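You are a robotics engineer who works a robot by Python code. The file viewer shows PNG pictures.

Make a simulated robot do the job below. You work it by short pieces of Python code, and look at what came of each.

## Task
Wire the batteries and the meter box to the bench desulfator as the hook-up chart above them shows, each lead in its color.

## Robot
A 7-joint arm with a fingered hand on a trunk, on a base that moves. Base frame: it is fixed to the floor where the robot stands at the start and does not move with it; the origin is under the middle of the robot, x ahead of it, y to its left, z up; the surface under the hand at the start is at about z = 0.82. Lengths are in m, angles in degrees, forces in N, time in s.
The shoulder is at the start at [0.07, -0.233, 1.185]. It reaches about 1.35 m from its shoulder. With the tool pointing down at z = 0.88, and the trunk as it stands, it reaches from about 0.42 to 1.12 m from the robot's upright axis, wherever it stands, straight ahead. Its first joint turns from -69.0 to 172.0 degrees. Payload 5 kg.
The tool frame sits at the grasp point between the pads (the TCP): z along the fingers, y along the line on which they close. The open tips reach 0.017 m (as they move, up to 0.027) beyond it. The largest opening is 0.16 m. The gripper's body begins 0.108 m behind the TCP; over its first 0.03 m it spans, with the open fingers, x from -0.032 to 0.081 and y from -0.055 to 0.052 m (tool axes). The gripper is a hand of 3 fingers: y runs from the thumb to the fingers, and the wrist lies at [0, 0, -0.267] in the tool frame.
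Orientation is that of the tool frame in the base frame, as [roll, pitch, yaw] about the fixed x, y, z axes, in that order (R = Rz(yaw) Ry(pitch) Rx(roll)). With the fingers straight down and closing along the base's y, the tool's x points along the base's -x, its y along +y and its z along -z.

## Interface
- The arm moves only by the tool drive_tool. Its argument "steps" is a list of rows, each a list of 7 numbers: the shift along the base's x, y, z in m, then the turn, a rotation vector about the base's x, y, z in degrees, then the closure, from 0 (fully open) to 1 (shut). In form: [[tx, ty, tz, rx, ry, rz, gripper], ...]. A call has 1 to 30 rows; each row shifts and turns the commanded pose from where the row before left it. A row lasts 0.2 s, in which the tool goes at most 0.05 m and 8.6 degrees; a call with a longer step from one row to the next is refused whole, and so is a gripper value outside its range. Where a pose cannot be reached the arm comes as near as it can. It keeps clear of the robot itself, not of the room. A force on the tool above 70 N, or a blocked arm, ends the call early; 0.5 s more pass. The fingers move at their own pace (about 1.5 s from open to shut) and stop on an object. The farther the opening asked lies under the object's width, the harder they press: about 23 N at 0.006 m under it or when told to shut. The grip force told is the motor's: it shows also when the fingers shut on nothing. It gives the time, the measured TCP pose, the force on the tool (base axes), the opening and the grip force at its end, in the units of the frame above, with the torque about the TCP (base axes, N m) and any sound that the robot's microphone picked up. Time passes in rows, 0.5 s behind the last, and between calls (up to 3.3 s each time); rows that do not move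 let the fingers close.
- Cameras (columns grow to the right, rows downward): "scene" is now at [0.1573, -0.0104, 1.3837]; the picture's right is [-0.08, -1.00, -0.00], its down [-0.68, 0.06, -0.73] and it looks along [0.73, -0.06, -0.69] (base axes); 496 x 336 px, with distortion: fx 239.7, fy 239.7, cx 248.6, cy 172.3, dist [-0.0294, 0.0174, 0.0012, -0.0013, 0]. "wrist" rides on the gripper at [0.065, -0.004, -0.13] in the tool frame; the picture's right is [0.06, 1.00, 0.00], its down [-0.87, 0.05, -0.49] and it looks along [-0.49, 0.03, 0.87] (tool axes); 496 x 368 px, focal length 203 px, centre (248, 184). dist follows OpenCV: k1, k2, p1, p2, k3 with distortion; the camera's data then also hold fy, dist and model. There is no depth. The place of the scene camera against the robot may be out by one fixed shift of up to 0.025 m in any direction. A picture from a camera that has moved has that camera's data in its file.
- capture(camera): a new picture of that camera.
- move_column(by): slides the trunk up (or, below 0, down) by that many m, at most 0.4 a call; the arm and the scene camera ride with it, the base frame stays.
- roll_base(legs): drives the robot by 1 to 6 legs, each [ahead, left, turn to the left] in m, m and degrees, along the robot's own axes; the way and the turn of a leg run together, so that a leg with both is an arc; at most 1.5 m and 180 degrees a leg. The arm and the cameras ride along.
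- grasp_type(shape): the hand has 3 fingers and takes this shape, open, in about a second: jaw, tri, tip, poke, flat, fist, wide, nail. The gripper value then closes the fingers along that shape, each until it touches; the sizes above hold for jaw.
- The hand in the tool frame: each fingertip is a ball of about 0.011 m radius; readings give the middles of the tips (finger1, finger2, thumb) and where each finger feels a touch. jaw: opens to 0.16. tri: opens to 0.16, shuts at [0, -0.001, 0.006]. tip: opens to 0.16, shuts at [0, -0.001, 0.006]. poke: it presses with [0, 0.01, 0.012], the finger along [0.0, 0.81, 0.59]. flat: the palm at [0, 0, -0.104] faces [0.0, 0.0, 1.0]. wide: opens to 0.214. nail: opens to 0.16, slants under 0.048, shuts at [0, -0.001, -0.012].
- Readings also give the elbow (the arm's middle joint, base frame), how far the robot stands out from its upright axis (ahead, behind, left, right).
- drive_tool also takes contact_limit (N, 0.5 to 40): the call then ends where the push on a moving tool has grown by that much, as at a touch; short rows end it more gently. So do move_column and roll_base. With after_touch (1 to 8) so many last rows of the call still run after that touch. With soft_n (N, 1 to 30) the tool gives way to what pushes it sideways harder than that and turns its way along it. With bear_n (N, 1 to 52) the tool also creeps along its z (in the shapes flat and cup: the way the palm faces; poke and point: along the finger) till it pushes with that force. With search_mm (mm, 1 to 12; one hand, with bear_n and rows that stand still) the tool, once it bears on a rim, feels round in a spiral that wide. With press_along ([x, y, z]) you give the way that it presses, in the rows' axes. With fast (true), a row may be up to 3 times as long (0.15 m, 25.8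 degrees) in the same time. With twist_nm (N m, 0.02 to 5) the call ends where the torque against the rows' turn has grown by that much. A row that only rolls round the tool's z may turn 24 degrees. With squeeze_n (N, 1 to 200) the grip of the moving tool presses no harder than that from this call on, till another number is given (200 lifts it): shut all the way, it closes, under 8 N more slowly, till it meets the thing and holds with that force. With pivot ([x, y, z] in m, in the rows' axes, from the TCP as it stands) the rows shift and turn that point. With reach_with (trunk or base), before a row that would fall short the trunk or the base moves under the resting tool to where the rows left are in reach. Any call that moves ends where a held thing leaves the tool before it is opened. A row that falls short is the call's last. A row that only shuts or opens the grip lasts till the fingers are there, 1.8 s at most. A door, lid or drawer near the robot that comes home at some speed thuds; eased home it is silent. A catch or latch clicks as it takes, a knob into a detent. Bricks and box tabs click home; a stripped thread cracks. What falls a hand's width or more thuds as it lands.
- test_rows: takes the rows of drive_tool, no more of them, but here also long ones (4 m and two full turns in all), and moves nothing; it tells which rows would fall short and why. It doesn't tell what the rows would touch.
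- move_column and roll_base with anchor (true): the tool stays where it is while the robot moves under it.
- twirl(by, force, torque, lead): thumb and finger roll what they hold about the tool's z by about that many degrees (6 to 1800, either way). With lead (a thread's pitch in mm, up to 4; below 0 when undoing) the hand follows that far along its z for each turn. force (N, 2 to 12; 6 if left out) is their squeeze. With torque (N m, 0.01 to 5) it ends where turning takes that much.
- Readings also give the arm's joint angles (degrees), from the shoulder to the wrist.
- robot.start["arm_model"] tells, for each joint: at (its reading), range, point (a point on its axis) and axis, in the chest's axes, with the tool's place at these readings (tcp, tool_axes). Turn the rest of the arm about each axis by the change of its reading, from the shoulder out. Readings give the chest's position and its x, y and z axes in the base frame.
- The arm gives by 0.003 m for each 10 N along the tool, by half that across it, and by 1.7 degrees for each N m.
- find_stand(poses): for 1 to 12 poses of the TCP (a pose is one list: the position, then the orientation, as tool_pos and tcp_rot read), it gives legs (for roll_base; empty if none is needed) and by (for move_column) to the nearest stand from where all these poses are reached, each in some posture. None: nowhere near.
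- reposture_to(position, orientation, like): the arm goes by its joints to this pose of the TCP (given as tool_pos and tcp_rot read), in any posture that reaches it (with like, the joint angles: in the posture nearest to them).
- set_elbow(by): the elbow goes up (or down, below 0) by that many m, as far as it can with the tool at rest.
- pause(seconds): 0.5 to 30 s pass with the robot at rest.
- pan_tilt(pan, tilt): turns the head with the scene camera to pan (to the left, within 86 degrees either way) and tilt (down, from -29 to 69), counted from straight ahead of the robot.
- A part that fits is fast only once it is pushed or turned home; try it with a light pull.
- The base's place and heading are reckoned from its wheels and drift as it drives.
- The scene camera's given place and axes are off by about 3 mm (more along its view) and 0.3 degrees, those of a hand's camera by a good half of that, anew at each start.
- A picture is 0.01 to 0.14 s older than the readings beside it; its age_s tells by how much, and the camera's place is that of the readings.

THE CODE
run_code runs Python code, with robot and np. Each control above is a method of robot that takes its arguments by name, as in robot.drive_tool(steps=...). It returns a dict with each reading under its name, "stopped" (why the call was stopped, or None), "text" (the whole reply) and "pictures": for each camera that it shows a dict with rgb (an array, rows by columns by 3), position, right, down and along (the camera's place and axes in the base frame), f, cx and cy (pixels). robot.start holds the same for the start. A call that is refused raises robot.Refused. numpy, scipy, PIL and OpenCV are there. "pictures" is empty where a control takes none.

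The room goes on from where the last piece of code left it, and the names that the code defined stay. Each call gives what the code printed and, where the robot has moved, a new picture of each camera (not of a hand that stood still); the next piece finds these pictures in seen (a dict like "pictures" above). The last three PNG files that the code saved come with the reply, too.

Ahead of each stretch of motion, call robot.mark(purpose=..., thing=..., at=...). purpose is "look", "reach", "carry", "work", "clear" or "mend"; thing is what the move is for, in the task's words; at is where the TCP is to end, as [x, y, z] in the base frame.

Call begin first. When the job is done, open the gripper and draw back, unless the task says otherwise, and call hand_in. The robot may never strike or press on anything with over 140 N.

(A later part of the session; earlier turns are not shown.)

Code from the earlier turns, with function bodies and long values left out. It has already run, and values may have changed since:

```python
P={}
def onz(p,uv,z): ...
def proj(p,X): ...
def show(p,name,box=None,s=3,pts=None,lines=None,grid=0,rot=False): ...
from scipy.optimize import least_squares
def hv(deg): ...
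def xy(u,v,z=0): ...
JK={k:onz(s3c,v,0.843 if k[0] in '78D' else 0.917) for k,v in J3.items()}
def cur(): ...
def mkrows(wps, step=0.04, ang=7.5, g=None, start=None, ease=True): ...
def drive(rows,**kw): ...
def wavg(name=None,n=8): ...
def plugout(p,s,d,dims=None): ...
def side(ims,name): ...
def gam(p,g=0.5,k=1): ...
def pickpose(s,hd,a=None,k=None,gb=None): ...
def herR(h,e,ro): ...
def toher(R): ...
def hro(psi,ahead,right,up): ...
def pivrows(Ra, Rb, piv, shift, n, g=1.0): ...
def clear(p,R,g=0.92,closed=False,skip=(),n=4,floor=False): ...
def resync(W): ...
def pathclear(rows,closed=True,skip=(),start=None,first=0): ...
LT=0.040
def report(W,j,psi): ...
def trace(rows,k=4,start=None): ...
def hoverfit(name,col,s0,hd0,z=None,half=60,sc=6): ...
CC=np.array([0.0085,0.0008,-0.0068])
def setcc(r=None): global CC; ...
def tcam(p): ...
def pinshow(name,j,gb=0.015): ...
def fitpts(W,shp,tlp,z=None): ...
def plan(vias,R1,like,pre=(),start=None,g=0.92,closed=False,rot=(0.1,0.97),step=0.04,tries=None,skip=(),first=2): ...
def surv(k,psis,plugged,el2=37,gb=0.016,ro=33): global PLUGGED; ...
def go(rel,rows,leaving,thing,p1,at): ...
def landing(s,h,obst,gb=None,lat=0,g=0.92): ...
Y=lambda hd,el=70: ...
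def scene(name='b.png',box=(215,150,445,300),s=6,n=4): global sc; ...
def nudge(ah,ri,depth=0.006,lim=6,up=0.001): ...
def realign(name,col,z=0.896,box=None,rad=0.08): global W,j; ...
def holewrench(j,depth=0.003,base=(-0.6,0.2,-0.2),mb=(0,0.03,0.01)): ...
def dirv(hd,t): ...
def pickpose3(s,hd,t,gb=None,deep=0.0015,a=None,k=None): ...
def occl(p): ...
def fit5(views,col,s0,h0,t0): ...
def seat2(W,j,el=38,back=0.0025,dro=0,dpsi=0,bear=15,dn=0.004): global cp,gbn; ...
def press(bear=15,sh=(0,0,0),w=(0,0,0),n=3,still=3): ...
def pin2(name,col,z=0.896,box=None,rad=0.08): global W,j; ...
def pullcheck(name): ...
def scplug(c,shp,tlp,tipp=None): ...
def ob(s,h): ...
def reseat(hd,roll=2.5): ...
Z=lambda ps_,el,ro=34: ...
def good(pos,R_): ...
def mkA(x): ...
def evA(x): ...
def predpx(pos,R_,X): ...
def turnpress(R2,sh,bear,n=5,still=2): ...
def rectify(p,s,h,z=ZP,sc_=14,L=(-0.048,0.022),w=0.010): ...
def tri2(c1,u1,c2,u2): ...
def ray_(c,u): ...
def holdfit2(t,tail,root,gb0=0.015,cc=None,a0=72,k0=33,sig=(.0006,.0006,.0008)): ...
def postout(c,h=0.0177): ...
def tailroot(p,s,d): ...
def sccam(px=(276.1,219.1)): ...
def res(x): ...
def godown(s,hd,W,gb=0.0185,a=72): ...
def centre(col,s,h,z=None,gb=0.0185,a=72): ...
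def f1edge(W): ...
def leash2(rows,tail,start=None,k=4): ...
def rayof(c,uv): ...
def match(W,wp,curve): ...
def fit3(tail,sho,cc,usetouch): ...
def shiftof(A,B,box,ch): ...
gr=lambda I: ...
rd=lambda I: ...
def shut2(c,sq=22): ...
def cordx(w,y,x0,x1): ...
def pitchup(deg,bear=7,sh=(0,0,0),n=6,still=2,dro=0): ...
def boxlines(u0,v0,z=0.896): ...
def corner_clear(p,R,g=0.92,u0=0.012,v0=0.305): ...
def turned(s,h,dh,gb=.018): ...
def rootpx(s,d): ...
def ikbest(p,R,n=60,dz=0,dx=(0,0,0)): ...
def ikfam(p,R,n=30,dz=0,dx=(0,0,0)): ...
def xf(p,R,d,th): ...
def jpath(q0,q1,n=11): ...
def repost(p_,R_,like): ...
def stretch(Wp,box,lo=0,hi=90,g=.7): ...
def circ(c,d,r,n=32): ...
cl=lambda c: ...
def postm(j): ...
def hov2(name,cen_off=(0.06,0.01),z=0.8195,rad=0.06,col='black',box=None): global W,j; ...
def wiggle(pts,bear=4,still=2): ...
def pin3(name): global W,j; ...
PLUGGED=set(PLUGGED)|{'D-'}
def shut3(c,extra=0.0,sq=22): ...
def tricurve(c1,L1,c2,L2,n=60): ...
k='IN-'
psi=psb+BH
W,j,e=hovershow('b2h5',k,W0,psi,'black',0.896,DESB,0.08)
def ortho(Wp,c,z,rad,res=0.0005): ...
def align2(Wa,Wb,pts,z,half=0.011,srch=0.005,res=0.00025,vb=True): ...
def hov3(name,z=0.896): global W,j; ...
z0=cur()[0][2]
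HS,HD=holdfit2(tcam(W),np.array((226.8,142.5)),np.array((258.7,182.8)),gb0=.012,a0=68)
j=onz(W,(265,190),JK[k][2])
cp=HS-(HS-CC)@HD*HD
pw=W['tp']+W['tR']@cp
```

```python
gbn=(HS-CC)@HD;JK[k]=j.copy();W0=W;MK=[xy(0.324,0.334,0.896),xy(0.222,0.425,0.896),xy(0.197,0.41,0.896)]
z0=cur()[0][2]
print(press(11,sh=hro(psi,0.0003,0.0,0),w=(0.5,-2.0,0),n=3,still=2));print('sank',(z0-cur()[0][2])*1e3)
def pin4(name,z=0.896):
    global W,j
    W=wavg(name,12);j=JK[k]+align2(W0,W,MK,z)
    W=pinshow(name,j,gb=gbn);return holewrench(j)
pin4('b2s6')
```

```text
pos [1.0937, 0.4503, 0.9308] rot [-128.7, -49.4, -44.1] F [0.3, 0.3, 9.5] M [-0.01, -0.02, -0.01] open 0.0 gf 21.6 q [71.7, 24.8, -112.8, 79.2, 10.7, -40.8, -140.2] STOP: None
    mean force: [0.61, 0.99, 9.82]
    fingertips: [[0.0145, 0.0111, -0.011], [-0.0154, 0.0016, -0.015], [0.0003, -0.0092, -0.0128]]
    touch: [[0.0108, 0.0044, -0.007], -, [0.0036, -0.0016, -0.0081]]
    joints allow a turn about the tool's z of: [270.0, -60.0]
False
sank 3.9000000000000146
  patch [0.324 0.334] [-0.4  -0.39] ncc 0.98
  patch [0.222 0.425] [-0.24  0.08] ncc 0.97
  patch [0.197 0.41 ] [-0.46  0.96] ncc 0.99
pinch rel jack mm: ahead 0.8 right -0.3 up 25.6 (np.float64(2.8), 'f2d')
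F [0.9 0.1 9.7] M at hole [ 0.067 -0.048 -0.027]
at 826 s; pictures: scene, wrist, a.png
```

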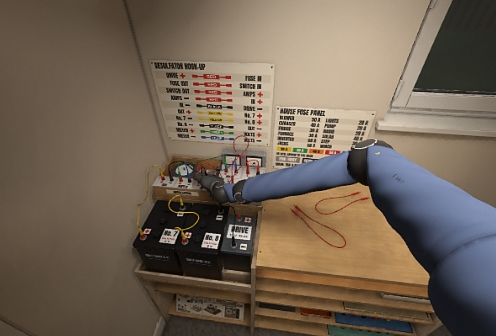

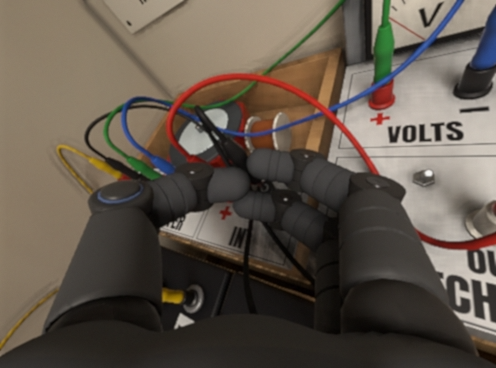

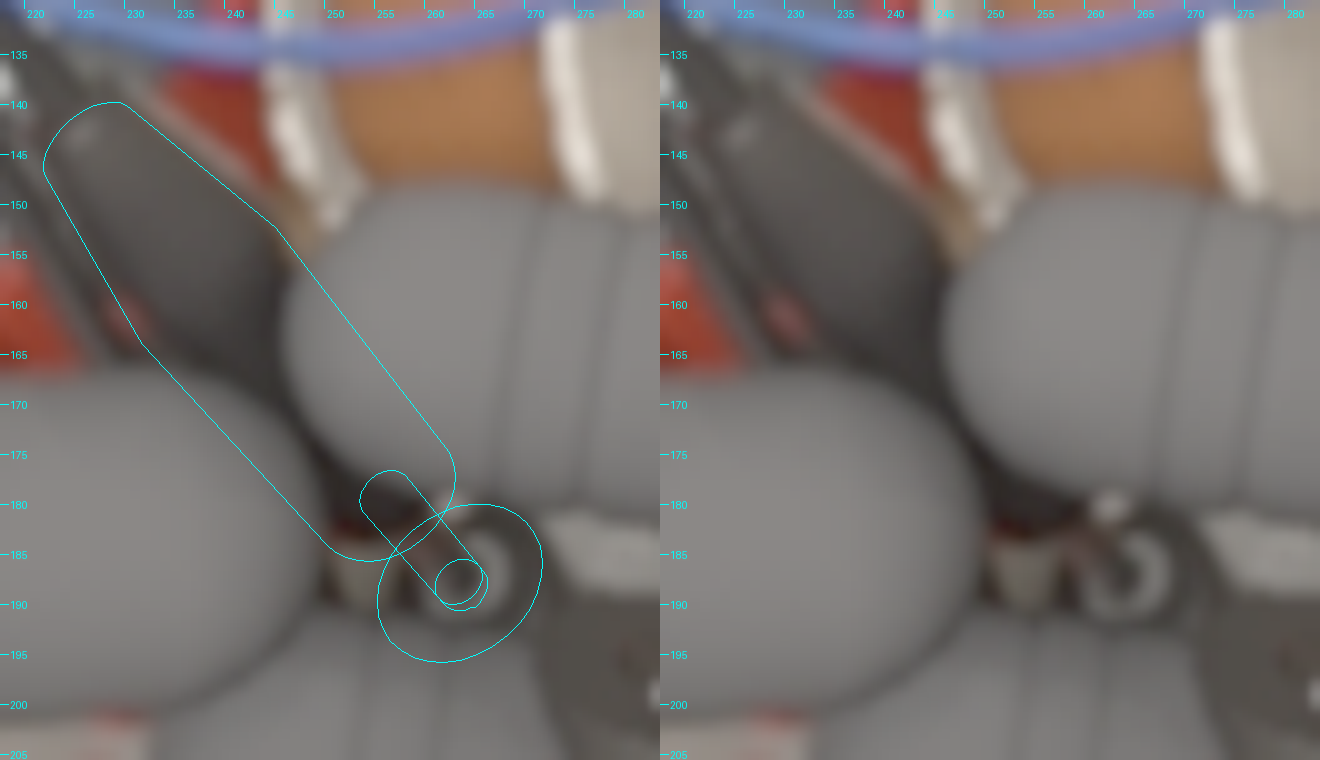

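```python
setcc();HS,HD=holdfit2(tcam(W),np.array((225.7,141.7)),np.array((258.0,181.6)),gb0=.011,a0=67);print((HS-CC)@HD)
cp=HS-(HS-CC)@HD*HD;gbn=(HS-CC)@HD;p,R=resync(W);R2=herR(psi+1,45,toher(R)[2])
rows=[[0,0,0.002,0,0,0,1.0]]+pivrows(R,R2,cp,hro(psi,-0.001,0.0003,-0.001),5)
r=drive(rows,contact_limit=14);holewrench(j)
print(press(14,sh=hro(psi,0.0,0.0,0),w=(0.7,-2.5,0),n=4,still=3))
pin4('b2s7')
```

```text
hold [ 0.0082  0.0018 -0.0065 65.3083 32.4375  0.0103] res [ 1.   1.2  0.6 -0.2 -0.2  0.1 -0.4  0.3] tip [-0.0119  0.0146  0.0044]
0.010367986498402856
pos [1.0909, 0.4494, 0.9298] rot [-150.4, -36.1, -28.0] F [5.6, 1.2, 6.3] M [0.03, -0.17, 0.04] open 0.0 gf 22.0 q [74.7, 23.9, -101.6, 76.7, -26.8, -32.4, -125.7] STOP: None
    fingertips: [[0.0144, 0.0095, -0.0109], [-0.0154, 0.0016, -0.015], [0.0003, -0.0092, -0.0115]]
    touch: [[0.0108, 0.0041, -0.0039], -, [0.0047, -0.0047, -0.0051]]
    joints allow a turn about the tool's z of: [270.0, -80.0]
F [6.2 1.  6.5] M at hole [ 0.058 -0.074 -0.016]
pos [1.0907, 0.4476, 0.9298] rot [-148.3, -37.8, -29.3] F [4.1, 0.2, 14.0] M [-0.06, -0.09, 0.04] open 0.0 gf 22.2 q [74.2, 24.3, -102.7, 77.6, -22.6, -34.1, -127.3] STOP: None
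    mean force: [4.41, 1.07, 12.71]
    fingertips: [[0.0144, 0.0095, -0.0109], [-0.0154, 0.0016, -0.015], [0.0003, -0.0092, -0.0115]]
    touch: [[0.0101, 0.0038, -0.0033], -, [0.004, -0.0037, -0.005]]
    joints allow a turn about the tool's z of: [260.0, -80.0]
False
  patch [0.324 0.334] [-1.44 -1.09] ncc 0.37
  patch [0.222 0.425] [-0.75  2.38] ncc 0.88
  patch [0.197 0.41 ] [-0.63  0.48] ncc 0.99
pinch rel jack mm: ahead -0.5 right 2.1 up 24.0 (np.float64(8.3), 'f2d')
F [ 4.7  0.  14.2] M at hole [ 0.006 -0.016  0.008]
at 831 s; pictures: scene, wrist, a.png
```

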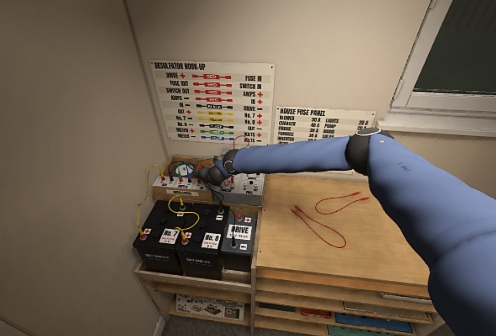

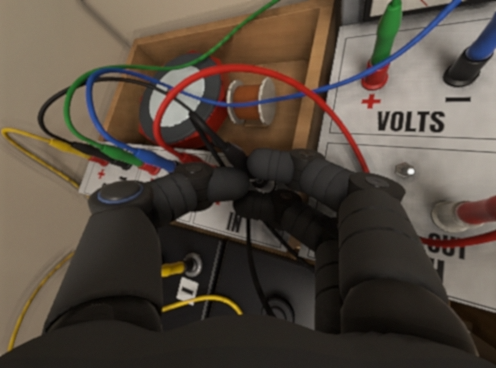

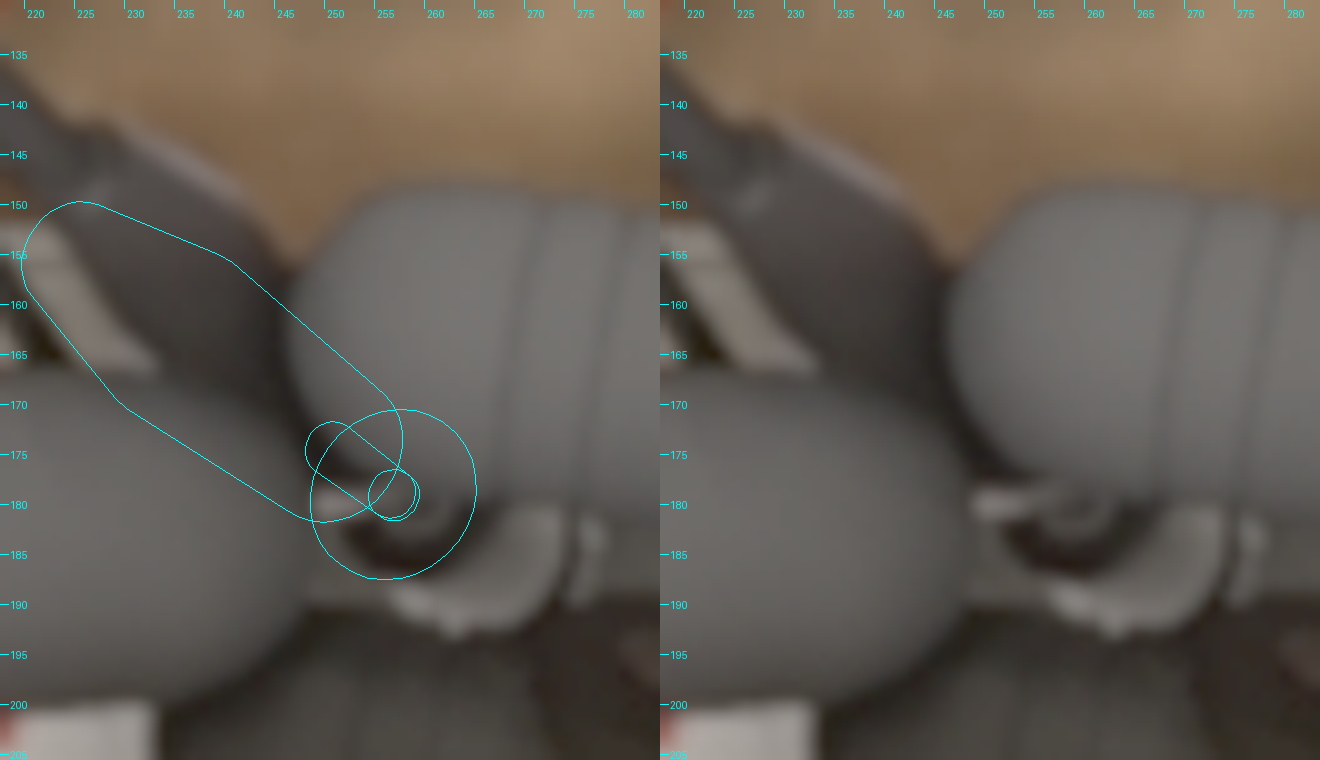

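```python
W=wavg('b2s7b',30)
side([show(stretch(W,None,hi=110),None,(205,125,285,200),12,grid=5)],'a.png')
j=onz(W,(259,180),JK[k][2]);print((j-JK[k])*1e3)
def lean(W,j,tail,L):
    f=least_squares(lambda x:proj(W,j+L*np.array([*(x[0]*hv(psi)[:2]+x[1]*hv(psi-90)[:2]),1])/np.sqrt(1+x@x))-tail,[0,0]);print('L %.0f top leans ahead %.1f right %.1f deg'%(L*1e3,*np.degrees(np.arctan(f.x))))
for L in(0.050,0.053,0.056):lean(W,j,np.array((225.5,147.0)),L)
Wp=P['b2s6'];j6=onz(Wp,(263.8,187.3),JK[k][2])
for L in(0.050,0.053,0.056):lean(Wp,j6,np.array((225.7,141.7)),L)
print(LT,toher(cur()[1]))
```

```text
[-2.0861 -0.863   0.    ]
L 50 top leans ahead 10.4 right -1.0 deg
L 53 top leans ahead 7.3 right 0.3 deg
L 56 top leans ahead 4.7 right 1.4 deg
L 50 top leans ahead 9.0 right -2.7 deg
L 53 top leans ahead 3.2 right -0.9 deg
L 56 top leans ahead -1.3 right 0.5 deg
0.04 [15.9191 42.2427 34.115 ]
at 832 s; pictures: a.png
```

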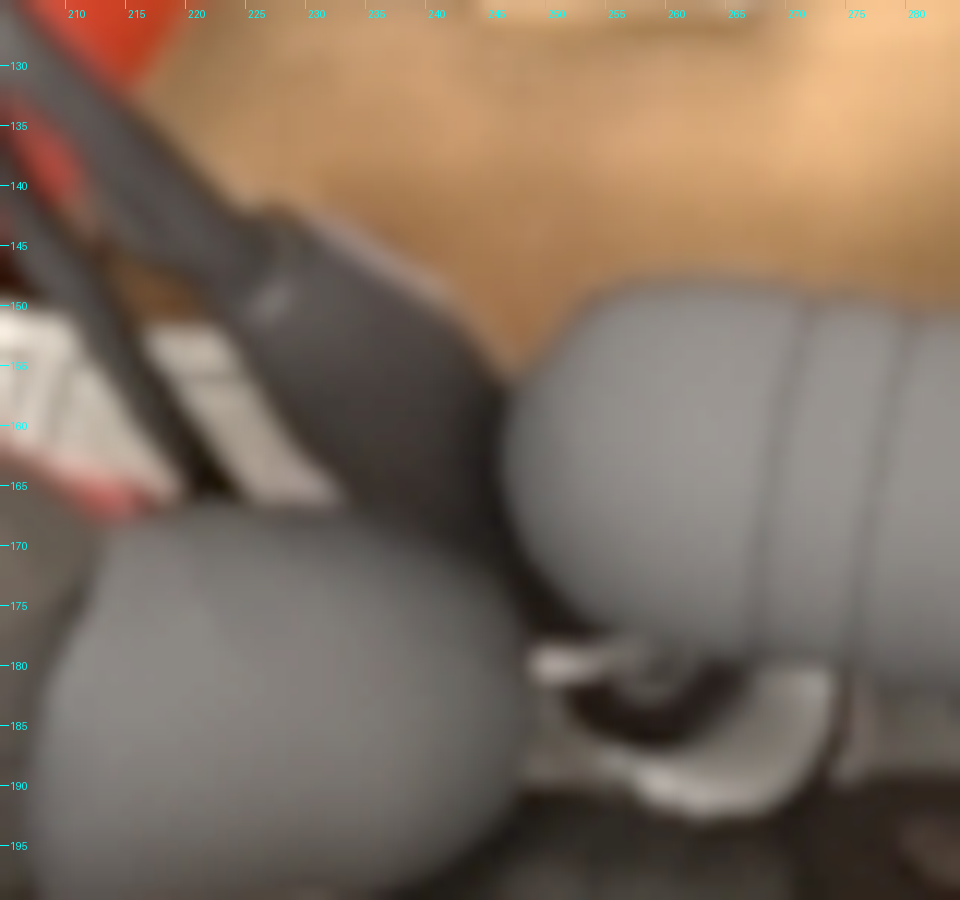

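```python
z0=cur()[0][2]
print(press(13,sh=hro(psi,-0.0018,0.0,0),w=(0.9,-3.3,0),n=5,still=3));print('sank',(z0-cur()[0][2])*1e3)
MK=[xy(0.197,0.41,0.896)];pin4('b2s8');lean(W,j,np.array((225.5,147.0)),0.054)
```

```text
pos [1.0864, 0.4461, 0.9228] rot [-145.0, -40.1, -31.3] F [3.2, 0.6, 11.9] M [-0.03, -0.1, 0.01] open 0.0 gf 22.0 q [73.3, 25.2, -104.5, 78.8, -16.1, -35.5, -129.8] STOP: None
    mean force: [3.75, 1.07, 9.03]
    fingertips: [[0.0151, 0.0112, -0.0102], [-0.0154, 0.0016, -0.015], [0.0003, -0.0092, -0.0115]]
    touch: [[0.0122, 0.0043, -0.0044], -, [0.004, -0.0039, -0.0054]]
    joints allow a turn about the tool's z of: [260.0, -80.0]
False
sank 7.000000000000006
  patch [0.197 0.41 ] [-0.55 -0.07] ncc 0.99
pinch rel jack mm: ahead -4.7 right 1.8 up 18.0 (np.float64(7.3), 'f2d')
F [ 3.8  0.4 12.1] M at hole [ 0.016 -0.019 -0.018]
L 54 top leans ahead -6.2 right 4.1 deg
at 834 s; pictures: scene, wrist, a.png
```

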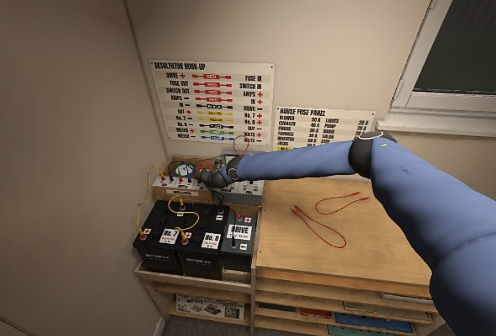

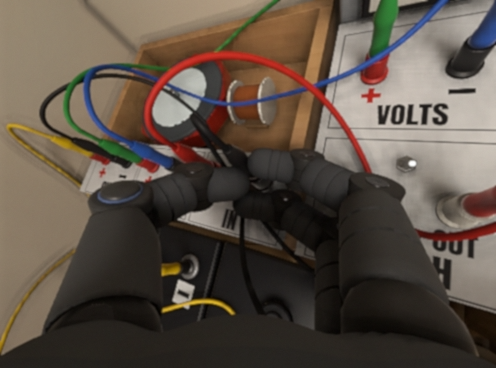

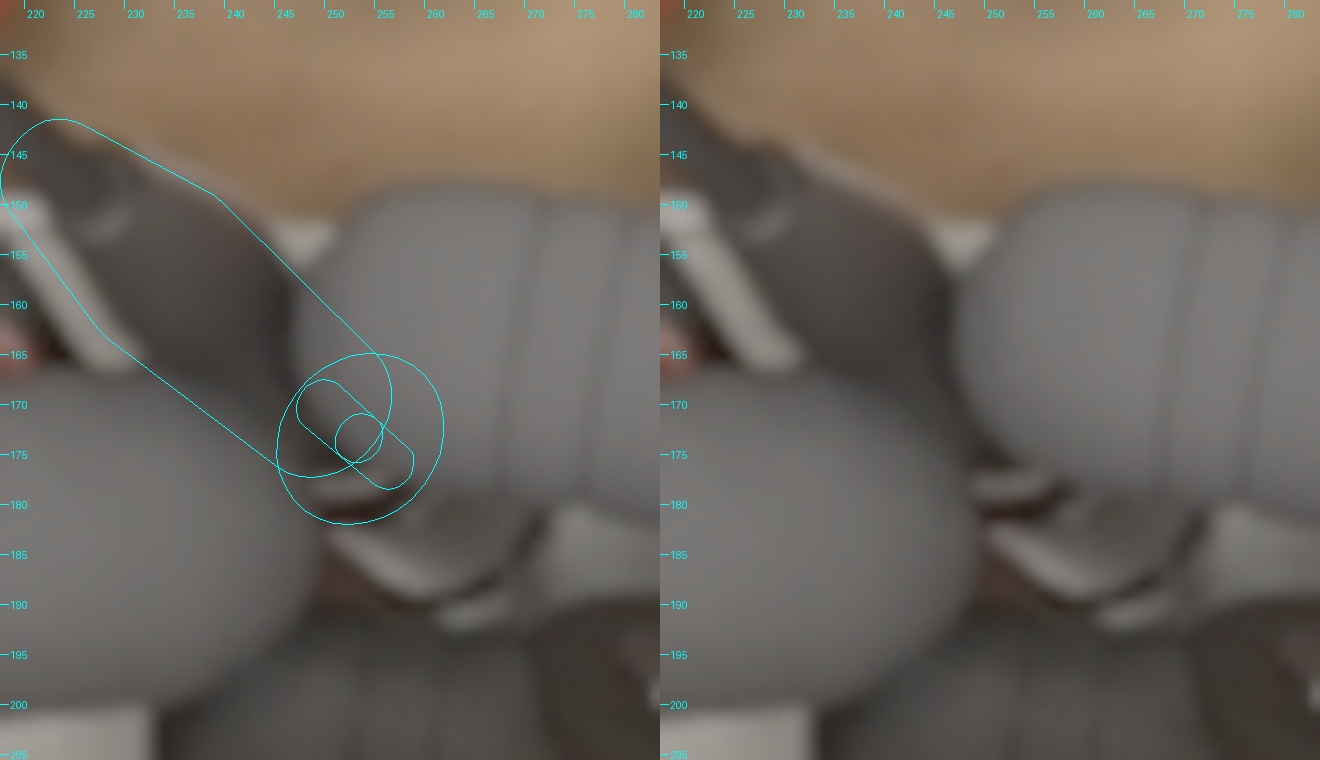

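```python
z0=cur()[0][2]
print(press(15,sh=hro(psi,0.0008,0.0,0),w=(0,0,0),n=2,still=4));print('sank',(z0-cur()[0][2])*1e3)
pin4('b2s9');p,R=cur();print(clear(p,R,closed=True,skip=(k,)),toher(R))
```

```text
pos [1.0871, 0.4467, 0.9177] rot [-144.8, -40.1, -31.4] F [1.8, -1.1, 17.1] M [-0.08, -0.1, 0.02] open 0.0 gf 22.0 q [73.0, 25.0, -104.7, 78.3, -15.5, -35.3, -130.1] STOP: None
    mean force: [2.03, -0.54, 11.87]
    fingertips: [[0.0151, 0.0112, -0.0102], [-0.0154, 0.0016, -0.015], [0.0, -0.0089, -0.013]]
    touch: [[0.0105, 0.0045, -0.0032], -, [0.0033, -0.0045, -0.0061]]
    joints allow a turn about the tool's z of: [260.0, -80.0]
    heard: snap
True
sank 5.099999999999993
  patch [0.197 0.41 ] [-0.39  0.4 ] ncc 0.99
pinch rel jack mm: ahead -4.6 right 1.8 up 13.8 (np.float64(5.6), 'thn')
F [ 2.4 -1.3 17.3] M at hole [ 0.004 -0.029  0.006]
[('boxes', (0.0017, 'f2m')), ('SWI', (0.0086, 'f1m')), ('IN+plug', (0.0127, 'thm')), ('IN+', (0.0235, 'thd'))] [16.2007 38.686  34.393 ]
at 836 s; pictures: scene, wrist, a.png
```

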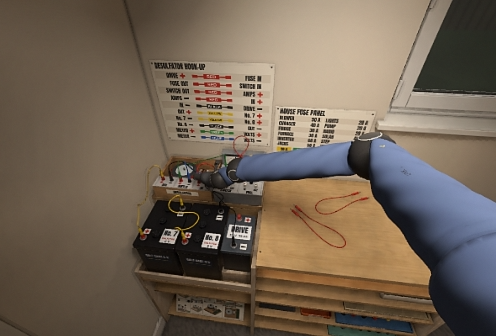

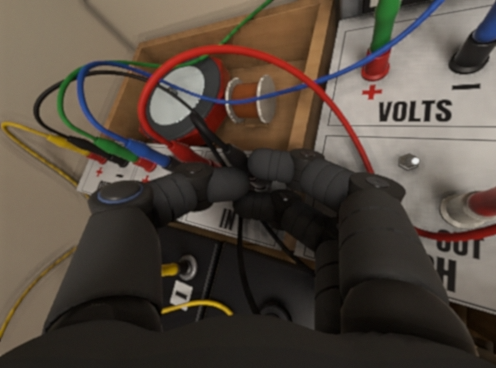

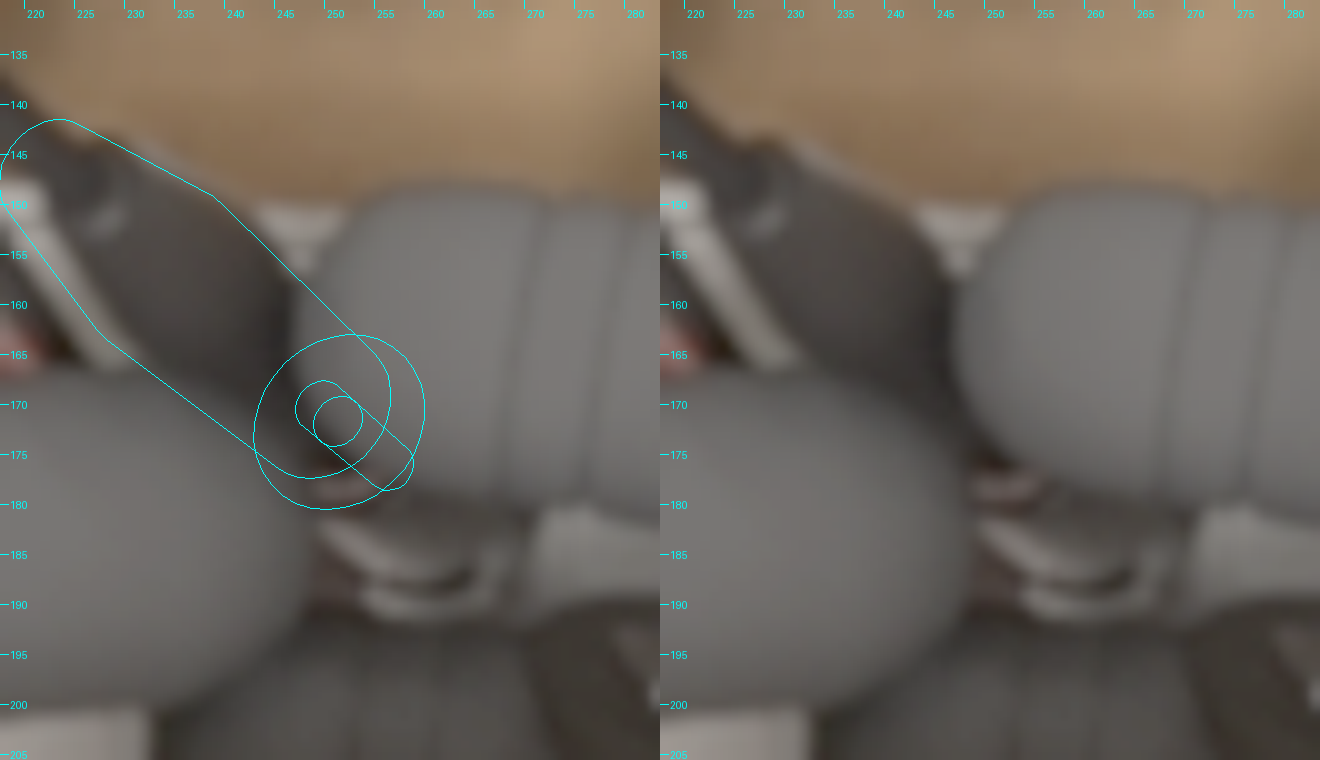

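```python
pullcheck('IN-');PLUGGED=set(PLUGGED)|{'IN-'};JK[k]=j+[-0.002,-0.001,0]
sc=scene('b.png',(280,185,375,255),11,20)
surv('D+',[10,20,30,40,50],PLUGGED,el2=32,gb=0.014);surv('FUI',[15,21,27,33],PLUGGED,el2=40,gb=0.014)
```

```text
pull: F0 2.9 rose 3.0 mm F [-1.1, 0.7, -1.7] [] stopped in row 6: 
noise 0.7362141339309258
D+ 10 | entry D-plug:-6(neck) D-:28(palm) 8-plug:56(thm) | home D-plug:11(neck) D-:42(palm) 8-plug:53(thm) | open D-plug:11(neck) D-:42(palm)
D+ 20 | entry D-plug:10(neck) D-:38(neck) 8-plug:62(thm) | home D-plug:21(neck) D-:53(neck) 8-plug:58(thm) | open D-plug:21(neck) D-:53(neck)
D+ 30 | entry D-plug:21(palm) D-:51(neck) 8-plug:68(thm) | home D-plug:32(palm) D-:63(neck) 8-plug:64(thm) | open D-plug:32(palm) 8-plug:62(thm)
D+ 40 | entry D-plug:37(palm) D-:62(palm) boxes:63(f1m) | home D-plug:44(palm) boxes:64(f1m) 8-plug:70(thm) | open D-plug:44(palm) boxes:63(f1m)
D+ 50 | entry D-plug:51(thp) boxes:57(f1m) D-:75(thp) | home D-plug:56(thp) boxes:58(f1m) 8-plug:76(thm) | open D-plug:55(thp) boxes:56(f1m)
FUI 15 | entry boxes:1(f2p) FUO:11(f1m) SWOplug:15(thm) | home boxes:3(f2m) FUO:6(f1m) SWOplug:10(thm) | open boxes:-3(f2m) FUO:3(f1m)
FUI 21 | entry boxes:1(f2p) FUO:9(f1m) SWOplug:18(thm) | home boxes:3(f2m) FUO:4(f1m) SWOplug:13(thm) | open boxes:-3(f2m) FUO:1(f1m)
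FUI 27 | entry boxes:1(f2p) FUO:8(f1m) fuse:16(f1m) | home boxes:3(f2m) FUO:4(f1m) fuse:12(f1d) | open boxes:-3(f2m) FUO:0(f1m)
FUI 33 | entry boxes:1(f2p) FUO:8(f1m) fuse:13(f1m) | home boxes:3(f2m) FUO:4(f1m) fuse:10(f1d) | open boxes:-3(f2m) FUO:0(f1m)
at 838 s; pictures: scene, wrist, b.png
```

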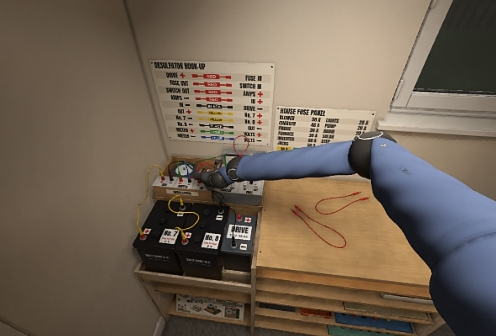

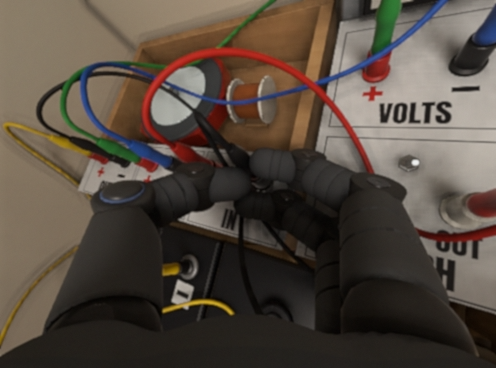

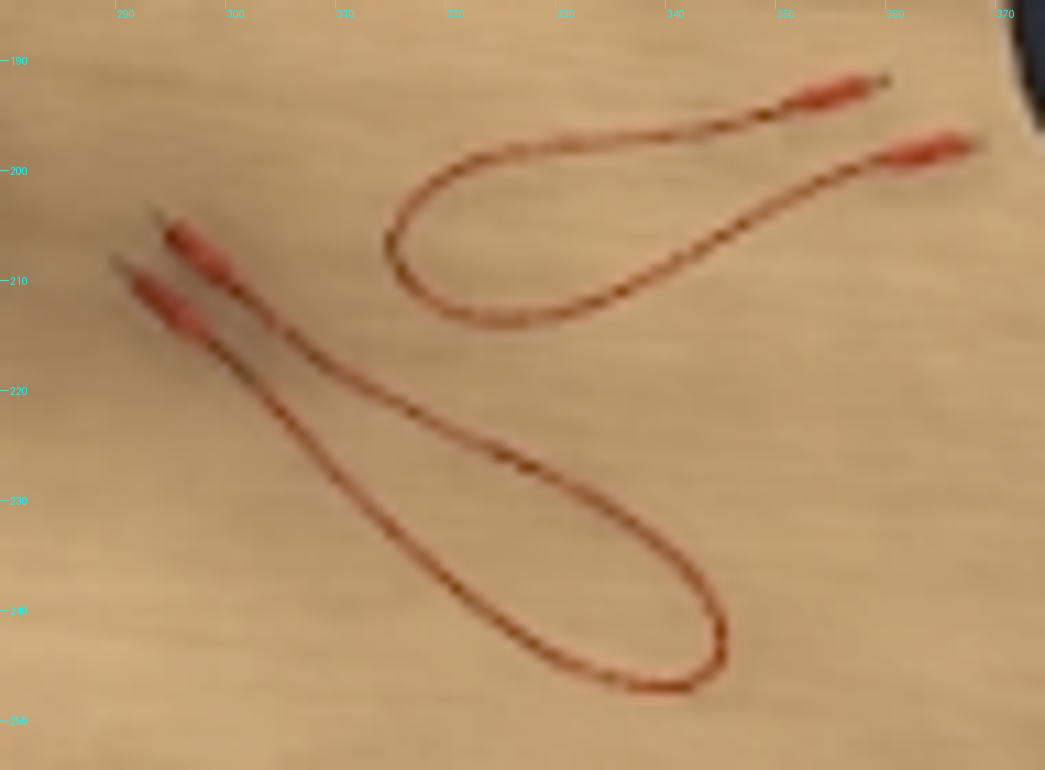

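```python
W=wavg('b2pc',24)
side([show(stretch(P['b2s9'],None,hi=110),None,(212,135,282,200),10,grid=5),show(stretch(W,None,hi=110),None,(212,135,282,200),10,grid=5)],'a.png')
print(P['b2s9']['tp'],W['tp']);print(align2(P['b2s9'],W,[xy(0.197,0.41,0.896),xy(0.324,0.334,0.896)],0.896))
sF,hF=scplug(sc,(295,205.3),(300.7,210.3),(293.3,203.7));sN,hN=scplug(sc,(292,209.7),(298,215),(289.8,208))
ob=lambda s_,h_:[(s_+0.016*hv(h_),s_,0.002),(s_,s_-0.03*hv(h_),0.0053),(s_-0.03*hv(h_),s_-0.046*hv(h_),0.004)]
print('pick F',landing(sF,hF,ob(sN,hN),gb=.018));print('pick N',landing(sN,hN,ob(sF,hF),gb=.018))
for s_,h_ in((sF,hF),(sN,hN)):
    pp,Rp=pickpose(s_,h_,a=70,gb=.018);print(clear(pp,Rp),ikbest(pp,Rp))
s3a,h3a=scplug(sc,(358.5,192.3),(351.3,194),(360.2,191.8));s3b,h3b=scplug(sc,(367.3,197.7),(359.5,199.2),(369,197.5))
print('pick 3a',landing(s3a,h3a,ob(s3b,h3b),gb=.018));print('pick 3b',landing(s3b,h3b,ob(s3a,h3a),gb=.018))
```

```text
[1.0877 0.4457 0.9188] [1.0878 0.4471 0.9211]
  patch [0.197 0.41 ] [-0.07  0.55] ncc 0.99
  patch [0.324 0.334] [0.57 0.86] ncc 0.98
[0.0002 0.0007 0.    ]
[-0.146  0.326  0.826] hd 41 len 38
[-0.131  0.297  0.826] hd 44 len 40
pick F [(np.float64(1.1), 'f1d'), (np.float64(-2.2), 'f1d'), (np.float64(17.3), 'f1d')]
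pick N [(np.float64(22.2), 'thd'), (np.float64(-5.6), 'thd'), (np.float64(-8.9), 'thd')]
[('boxes', (0.1024, 'f2p')), ('FUO', (0.1356, 'f2p')), ('fuse', (0.1689, 'f2p')), ('A-', (0.1836, 'f2p'))] (array([  70.,   51., -100.,   80.,  -43.,  -10.,   39.]), 41)
[('boxes', (0.0889, 'f2p')), ('FUO', (0.1329, 'f2p')), ('fuse', (0.1689, 'f2p')), ('FUI', (0.1811, 'f2p'))] (array([ 69.,  52., -98.,  84., -44., -12.,  38.]), 40)
[-0.469  0.455  0.826] hd -66 len 43
[-0.504  0.421  0.826] hd -70 len 44
pick 3a [(np.float64(34.4), 'thd'), (np.float64(6.9), 'thd'), (np.float64(-4.6), 'thm')]
pick 3b [(np.float64(9.4), 'f1m'), (np.float64(9.4), 'f1d'), (np.float64(30.2), 'f1d')]
at 838 s; pictures: a.png
```

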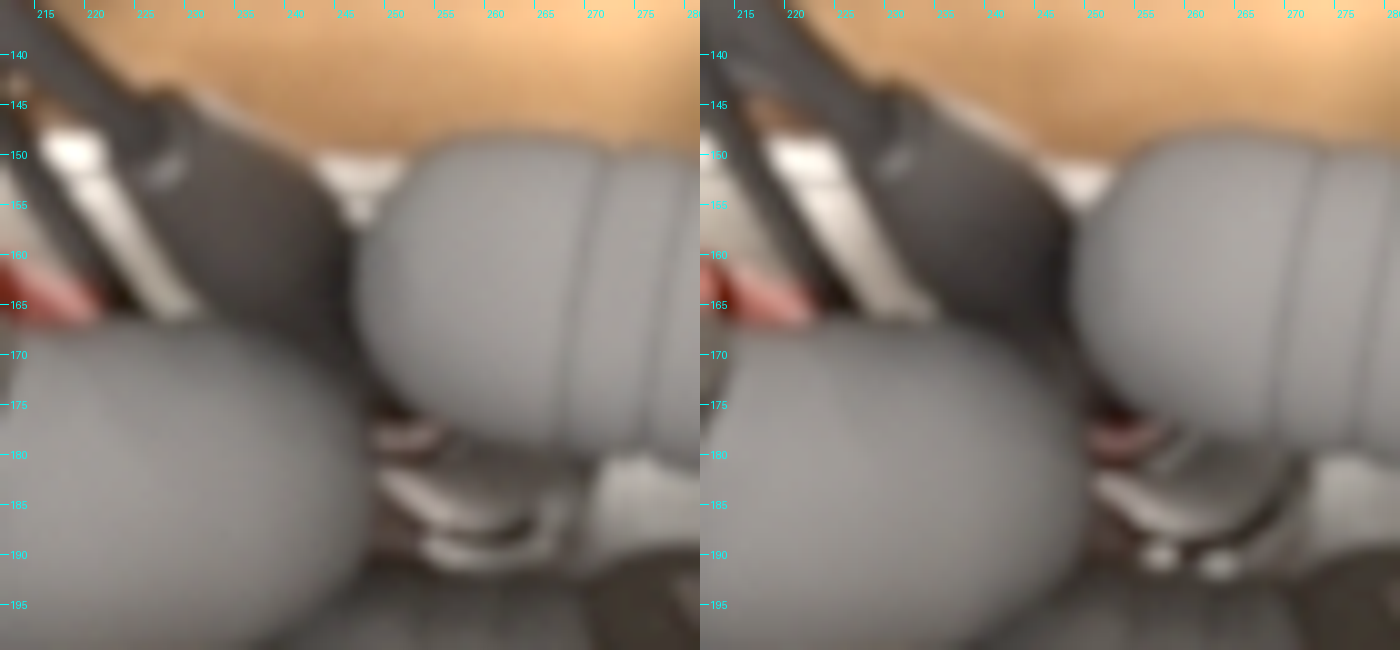

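```python
p,R=cur();p1=p+hro(toher(R)[0],-0.016,0,0.024)
rel=[[0,0,0,0,0,0,0.965]]+mkrows([(p1,R,0.955)],step=0.012,ease=False)
for x in rel[1:]:x[6]=0.955
rel[1][6]=0.965
print(pathclear(rel,False,('IN-',),(p,R),0)[1],[x[6] for x in rel])
s,h=sF,hF;pp,Rp=pickpose(s,h,a=70,gb=.018);at=pp+[0,0,0.04]-0.008*hv(h)
vias=[xy(0.235,0.29,0.995),xy(0.16,0.24,1.07),xy(0.0,0.23,1.08),xy(-0.13,0.28,0.99),at]
rows=plan(vias,Rp,[70,51,-100,80,-43,-10,39],pre=rel,start=(p1,R),rot=(0.12,0.97));trace(rows,3,(p1,R))
```

```text
('boxes', (-0.0002, 'f2m')) [0.965, 0.965, 0.955, 0.955]
bulge [0 0 0] rows 27 q [ 70.  54. -94.  84. -48. -11.  39.] err 0.000 margin 28 clear 76
16 every row is in reach
fingertips at the last pose, as now bent (base frame): [[0.896, 0.052, 0.87], [0.92, 0.035, 0.88], [0.905, 0.029, 0.872]]
   2 [0.22 0.28 1.01] head 35 el 40 roll 39
   5 [0.17 0.24 1.07] head 35 el 44 roll 61
   8 [0.11 0.23 1.08] head 35 el 48 roll 84
   11 [0.04 0.22 1.08] head 35 el 52 roll 106
   14 [-0.02  0.24  1.08] head 35 el 56 roll 129
   17 [-0.07  0.26  1.05] head 36 el 60 roll 152
   20 [-0.12  0.28  1.01] head 37 el 64 roll 175
   23 [-0.15  0.29  0.95] head 39 el 68 roll -160
   26 [-0.16  0.32  0.86] head 41 el 70 roll -144
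at 838 s; pictures: scene, wrist
```

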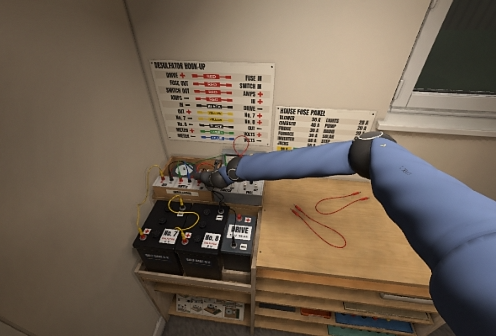

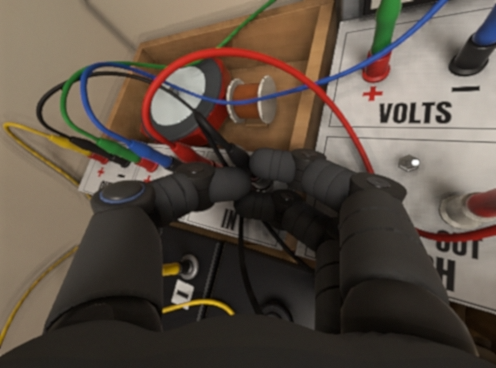

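```python
r=go(rel,rows,"black plug in IN minus","red lead for FUSE IN, first plug",p1,pp)
W,s,h=hoverfit('r2a','red',s,h)
sc=scene('b.png',(165,130,295,270),7,10)
```

```text
pos [1.0715, 0.4432, 0.9433] rot [-145.3, -39.9, -31.1] F [-0.8, -0.1, 0.4] M [0.02, -0.03, 0.05] open 0.0071 gf 0.1 q [74.4, 27.1, -103.9, 83.0, -18.1, -37.4, -128.7] STOP: None
    fingertips: [[0.0155, 0.0137, -0.0115], [-0.0151, 0.0155, -0.013], [-0.0002, -0.0156, -0.0127]]
    joints allow a turn about the tool's z of: [260.0, -80.0]
pos [0.9118, 0.0402, 0.8606] rot [167.9, 16.0, 164.6] F [0.5, -0.3, 0.5] M [-0.04, 0.0, 0.0] open 0.0124 gf 0.1 q [57.0, 53.2, -72.9, 83.8, -56.5, -18.2, 32.7] STOP: None
    fingertips: [[0.0149, 0.0166, -0.0121], [-0.0152, 0.0173, -0.0116], [0.0, -0.0179, -0.0135]]
    joints allow a turn about the tool's z of: [150.0, -220.0]
fit [0.9172 0.048  0.8255] [-0.149  0.32   0.826] hd 22.9 (bench 42.2) e 0.077
noise 0.7064371240365477
at 846 s; pictures: scene, wrist, a.png, b.png
```

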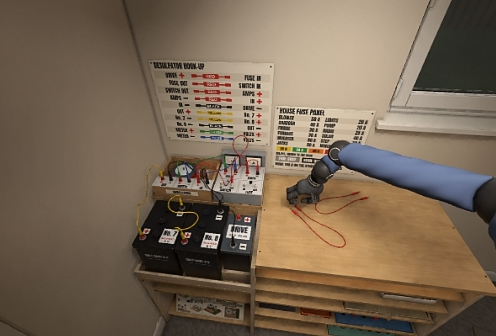

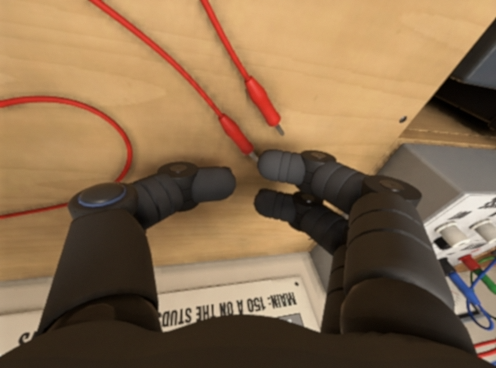

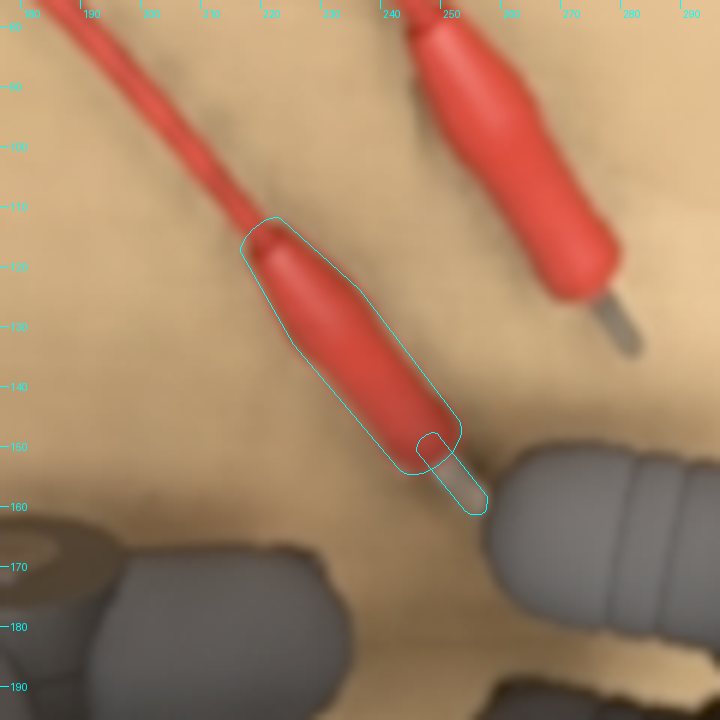

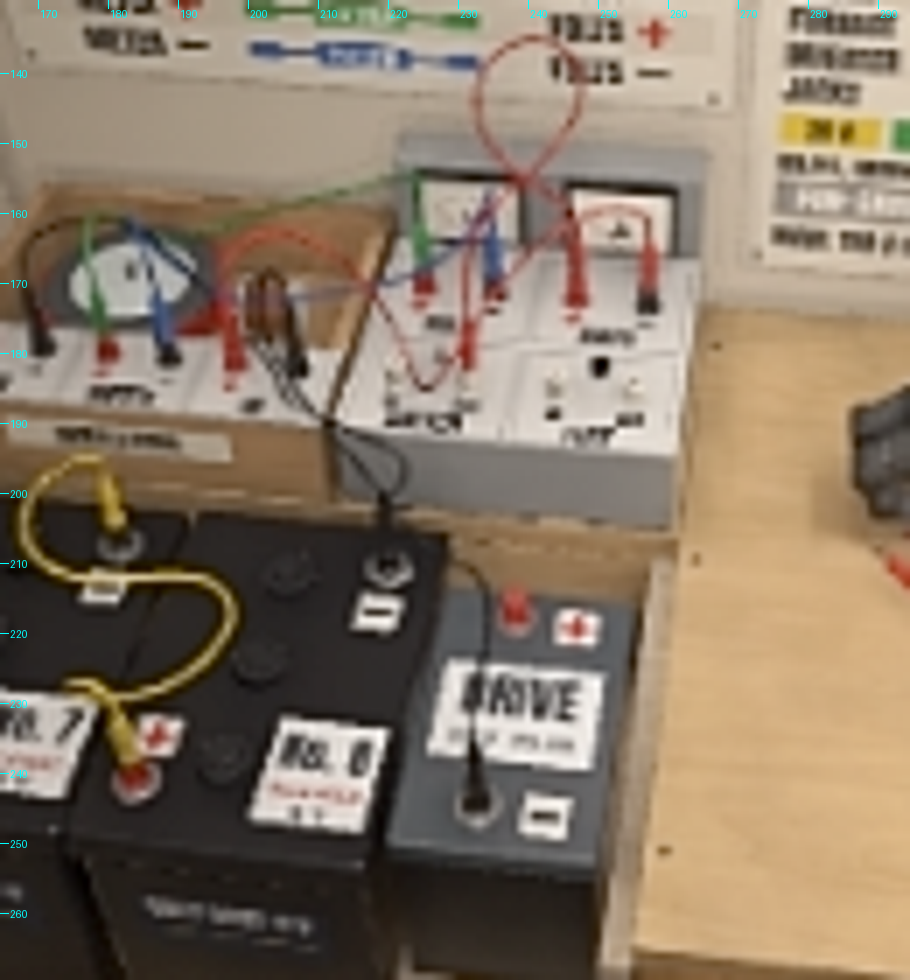

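```python
sN,hN=fitpts(W,(274.3,121.5),(248.3,79))
for gb in(0.016,0.018,0.02):
    print(gb,[ (lat,landing(s,h,ob(sN,hN),gb=gb,lat=lat),landing(s,h,ob(s,h),gb=gb,lat=lat)[1]) for lat in(0,-0.002)])
for fw in(0.01,0.02):print(fw,landing(s,h,ob(sN,hN),gb=.018-fw),landing(s,h,ob(s,h),gb=.018-fw))
```

```text
fitpts [-0.132  0.292  0.826] bench hd 43.4 length 39.3
0.016 [(0, [(np.float64(1.3), 'f1d'), (np.float64(-2.0), 'f1d'), (np.float64(16.7), 'f1d')], (np.float64(2.4), 'thd')), (-0.002, [(np.float64(2.6), 'f1d'), (np.float64(-0.7), 'f1d'), (np.float64(17.5), 'f1d')], (np.float64(2.6), 'f1n'))]
0.018 [(0, [(np.float64(1.5), 'f1d'), (np.float64(-2.0), 'f1d'), (np.float64(15.0), 'f1d')], (np.float64(2.4), 'thd')), (-0.002, [(np.float64(2.7), 'f1d'), (np.float64(-0.7), 'f1d'), (np.float64(15.8), 'f1d')], (np.float64(2.6), 'f1n'))]
0.02 [(0, [(np.float64(1.9), 'f1d'), (np.float64(-2.0), 'f1d'), (np.float64(13.2), 'f1d')], (np.float64(1.5), 'f2n')), (-0.002, [(np.float64(2.9), 'f1d'), (np.float64(-0.7), 'f1d'), (np.float64(14.1), 'f1d')], (np.float64(2.1), 'f2n'))]
0.01 [(np.float64(1.4), 'f1d'), (np.float64(-0.0), 'f1d'), (np.float64(24.0), 'f1d')] [(np.float64(3.0), 'f2n'), (np.float64(2.4), 'thd'), (np.float64(10.4), 'thd')]
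0.02 [(np.float64(1.6), 'f1d'), (np.float64(5.8), 'f1d'), (np.float64(33.5), 'f1d')] [(np.float64(5.9), 'thd'), (np.float64(2.4), 'thd'), (np.float64(17.9), 'thd')]
at 846 s; pictures: none, as the robot has not moved
```

```python
godown(s-0.0017*hv(h+90),h,W,gb=.018,a=70)
W,s,h,c=centre('red',s,h,gb=.018,a=70)
side([show(gam(W,.6),None,(205,110,305,210),11,grid=10,lines=list(plugout(W,s,hv(h))))],'a.png')
```

```text
pos [0.9102, 0.037, 0.8249] rot [167.8, 16.0, 165.1] F [0.3, -0.5, 0.6] M [0.07, 0.02, -0.02] open 0.0125 gf 0.1 q [54.9, 52.0, -73.3, 80.9, -53.5, -17.6, 29.6] STOP: stopped in row 9: the force on the tool changed by as much as was asked; the commanded pose now lies on the row's line, as far along as the tool got
    fingertips: [[0.0154, 0.0163, -0.0114], [-0.0152, 0.0173, -0.0116], [0.0, -0.0179, -0.0135]]
    touch: [[0.021, 0.0301, -0.0059], -, -]
    joints allow a turn about the tool's z of: [360.0, -230.0]
    stopped in row 9: the force on the tool changed by as much as was asked; the commanded pose now lies on the row's line, as far along as the tool got
    f1 z 0.8347 ('touch rel', array([-0.0008,  0.0154, -0.0039]), 'z 0.8308')
    f2 z 0.8435 
    th z 0.8339 
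off target [-0.002  -0.0022  0.0017]
plug moved [-0.6 -0.2  0. ] 1.2 e 0.107 correction along 2.1 left 2.6 z -2.2
at 849 s; pictures: scene, wrist, a.png
```

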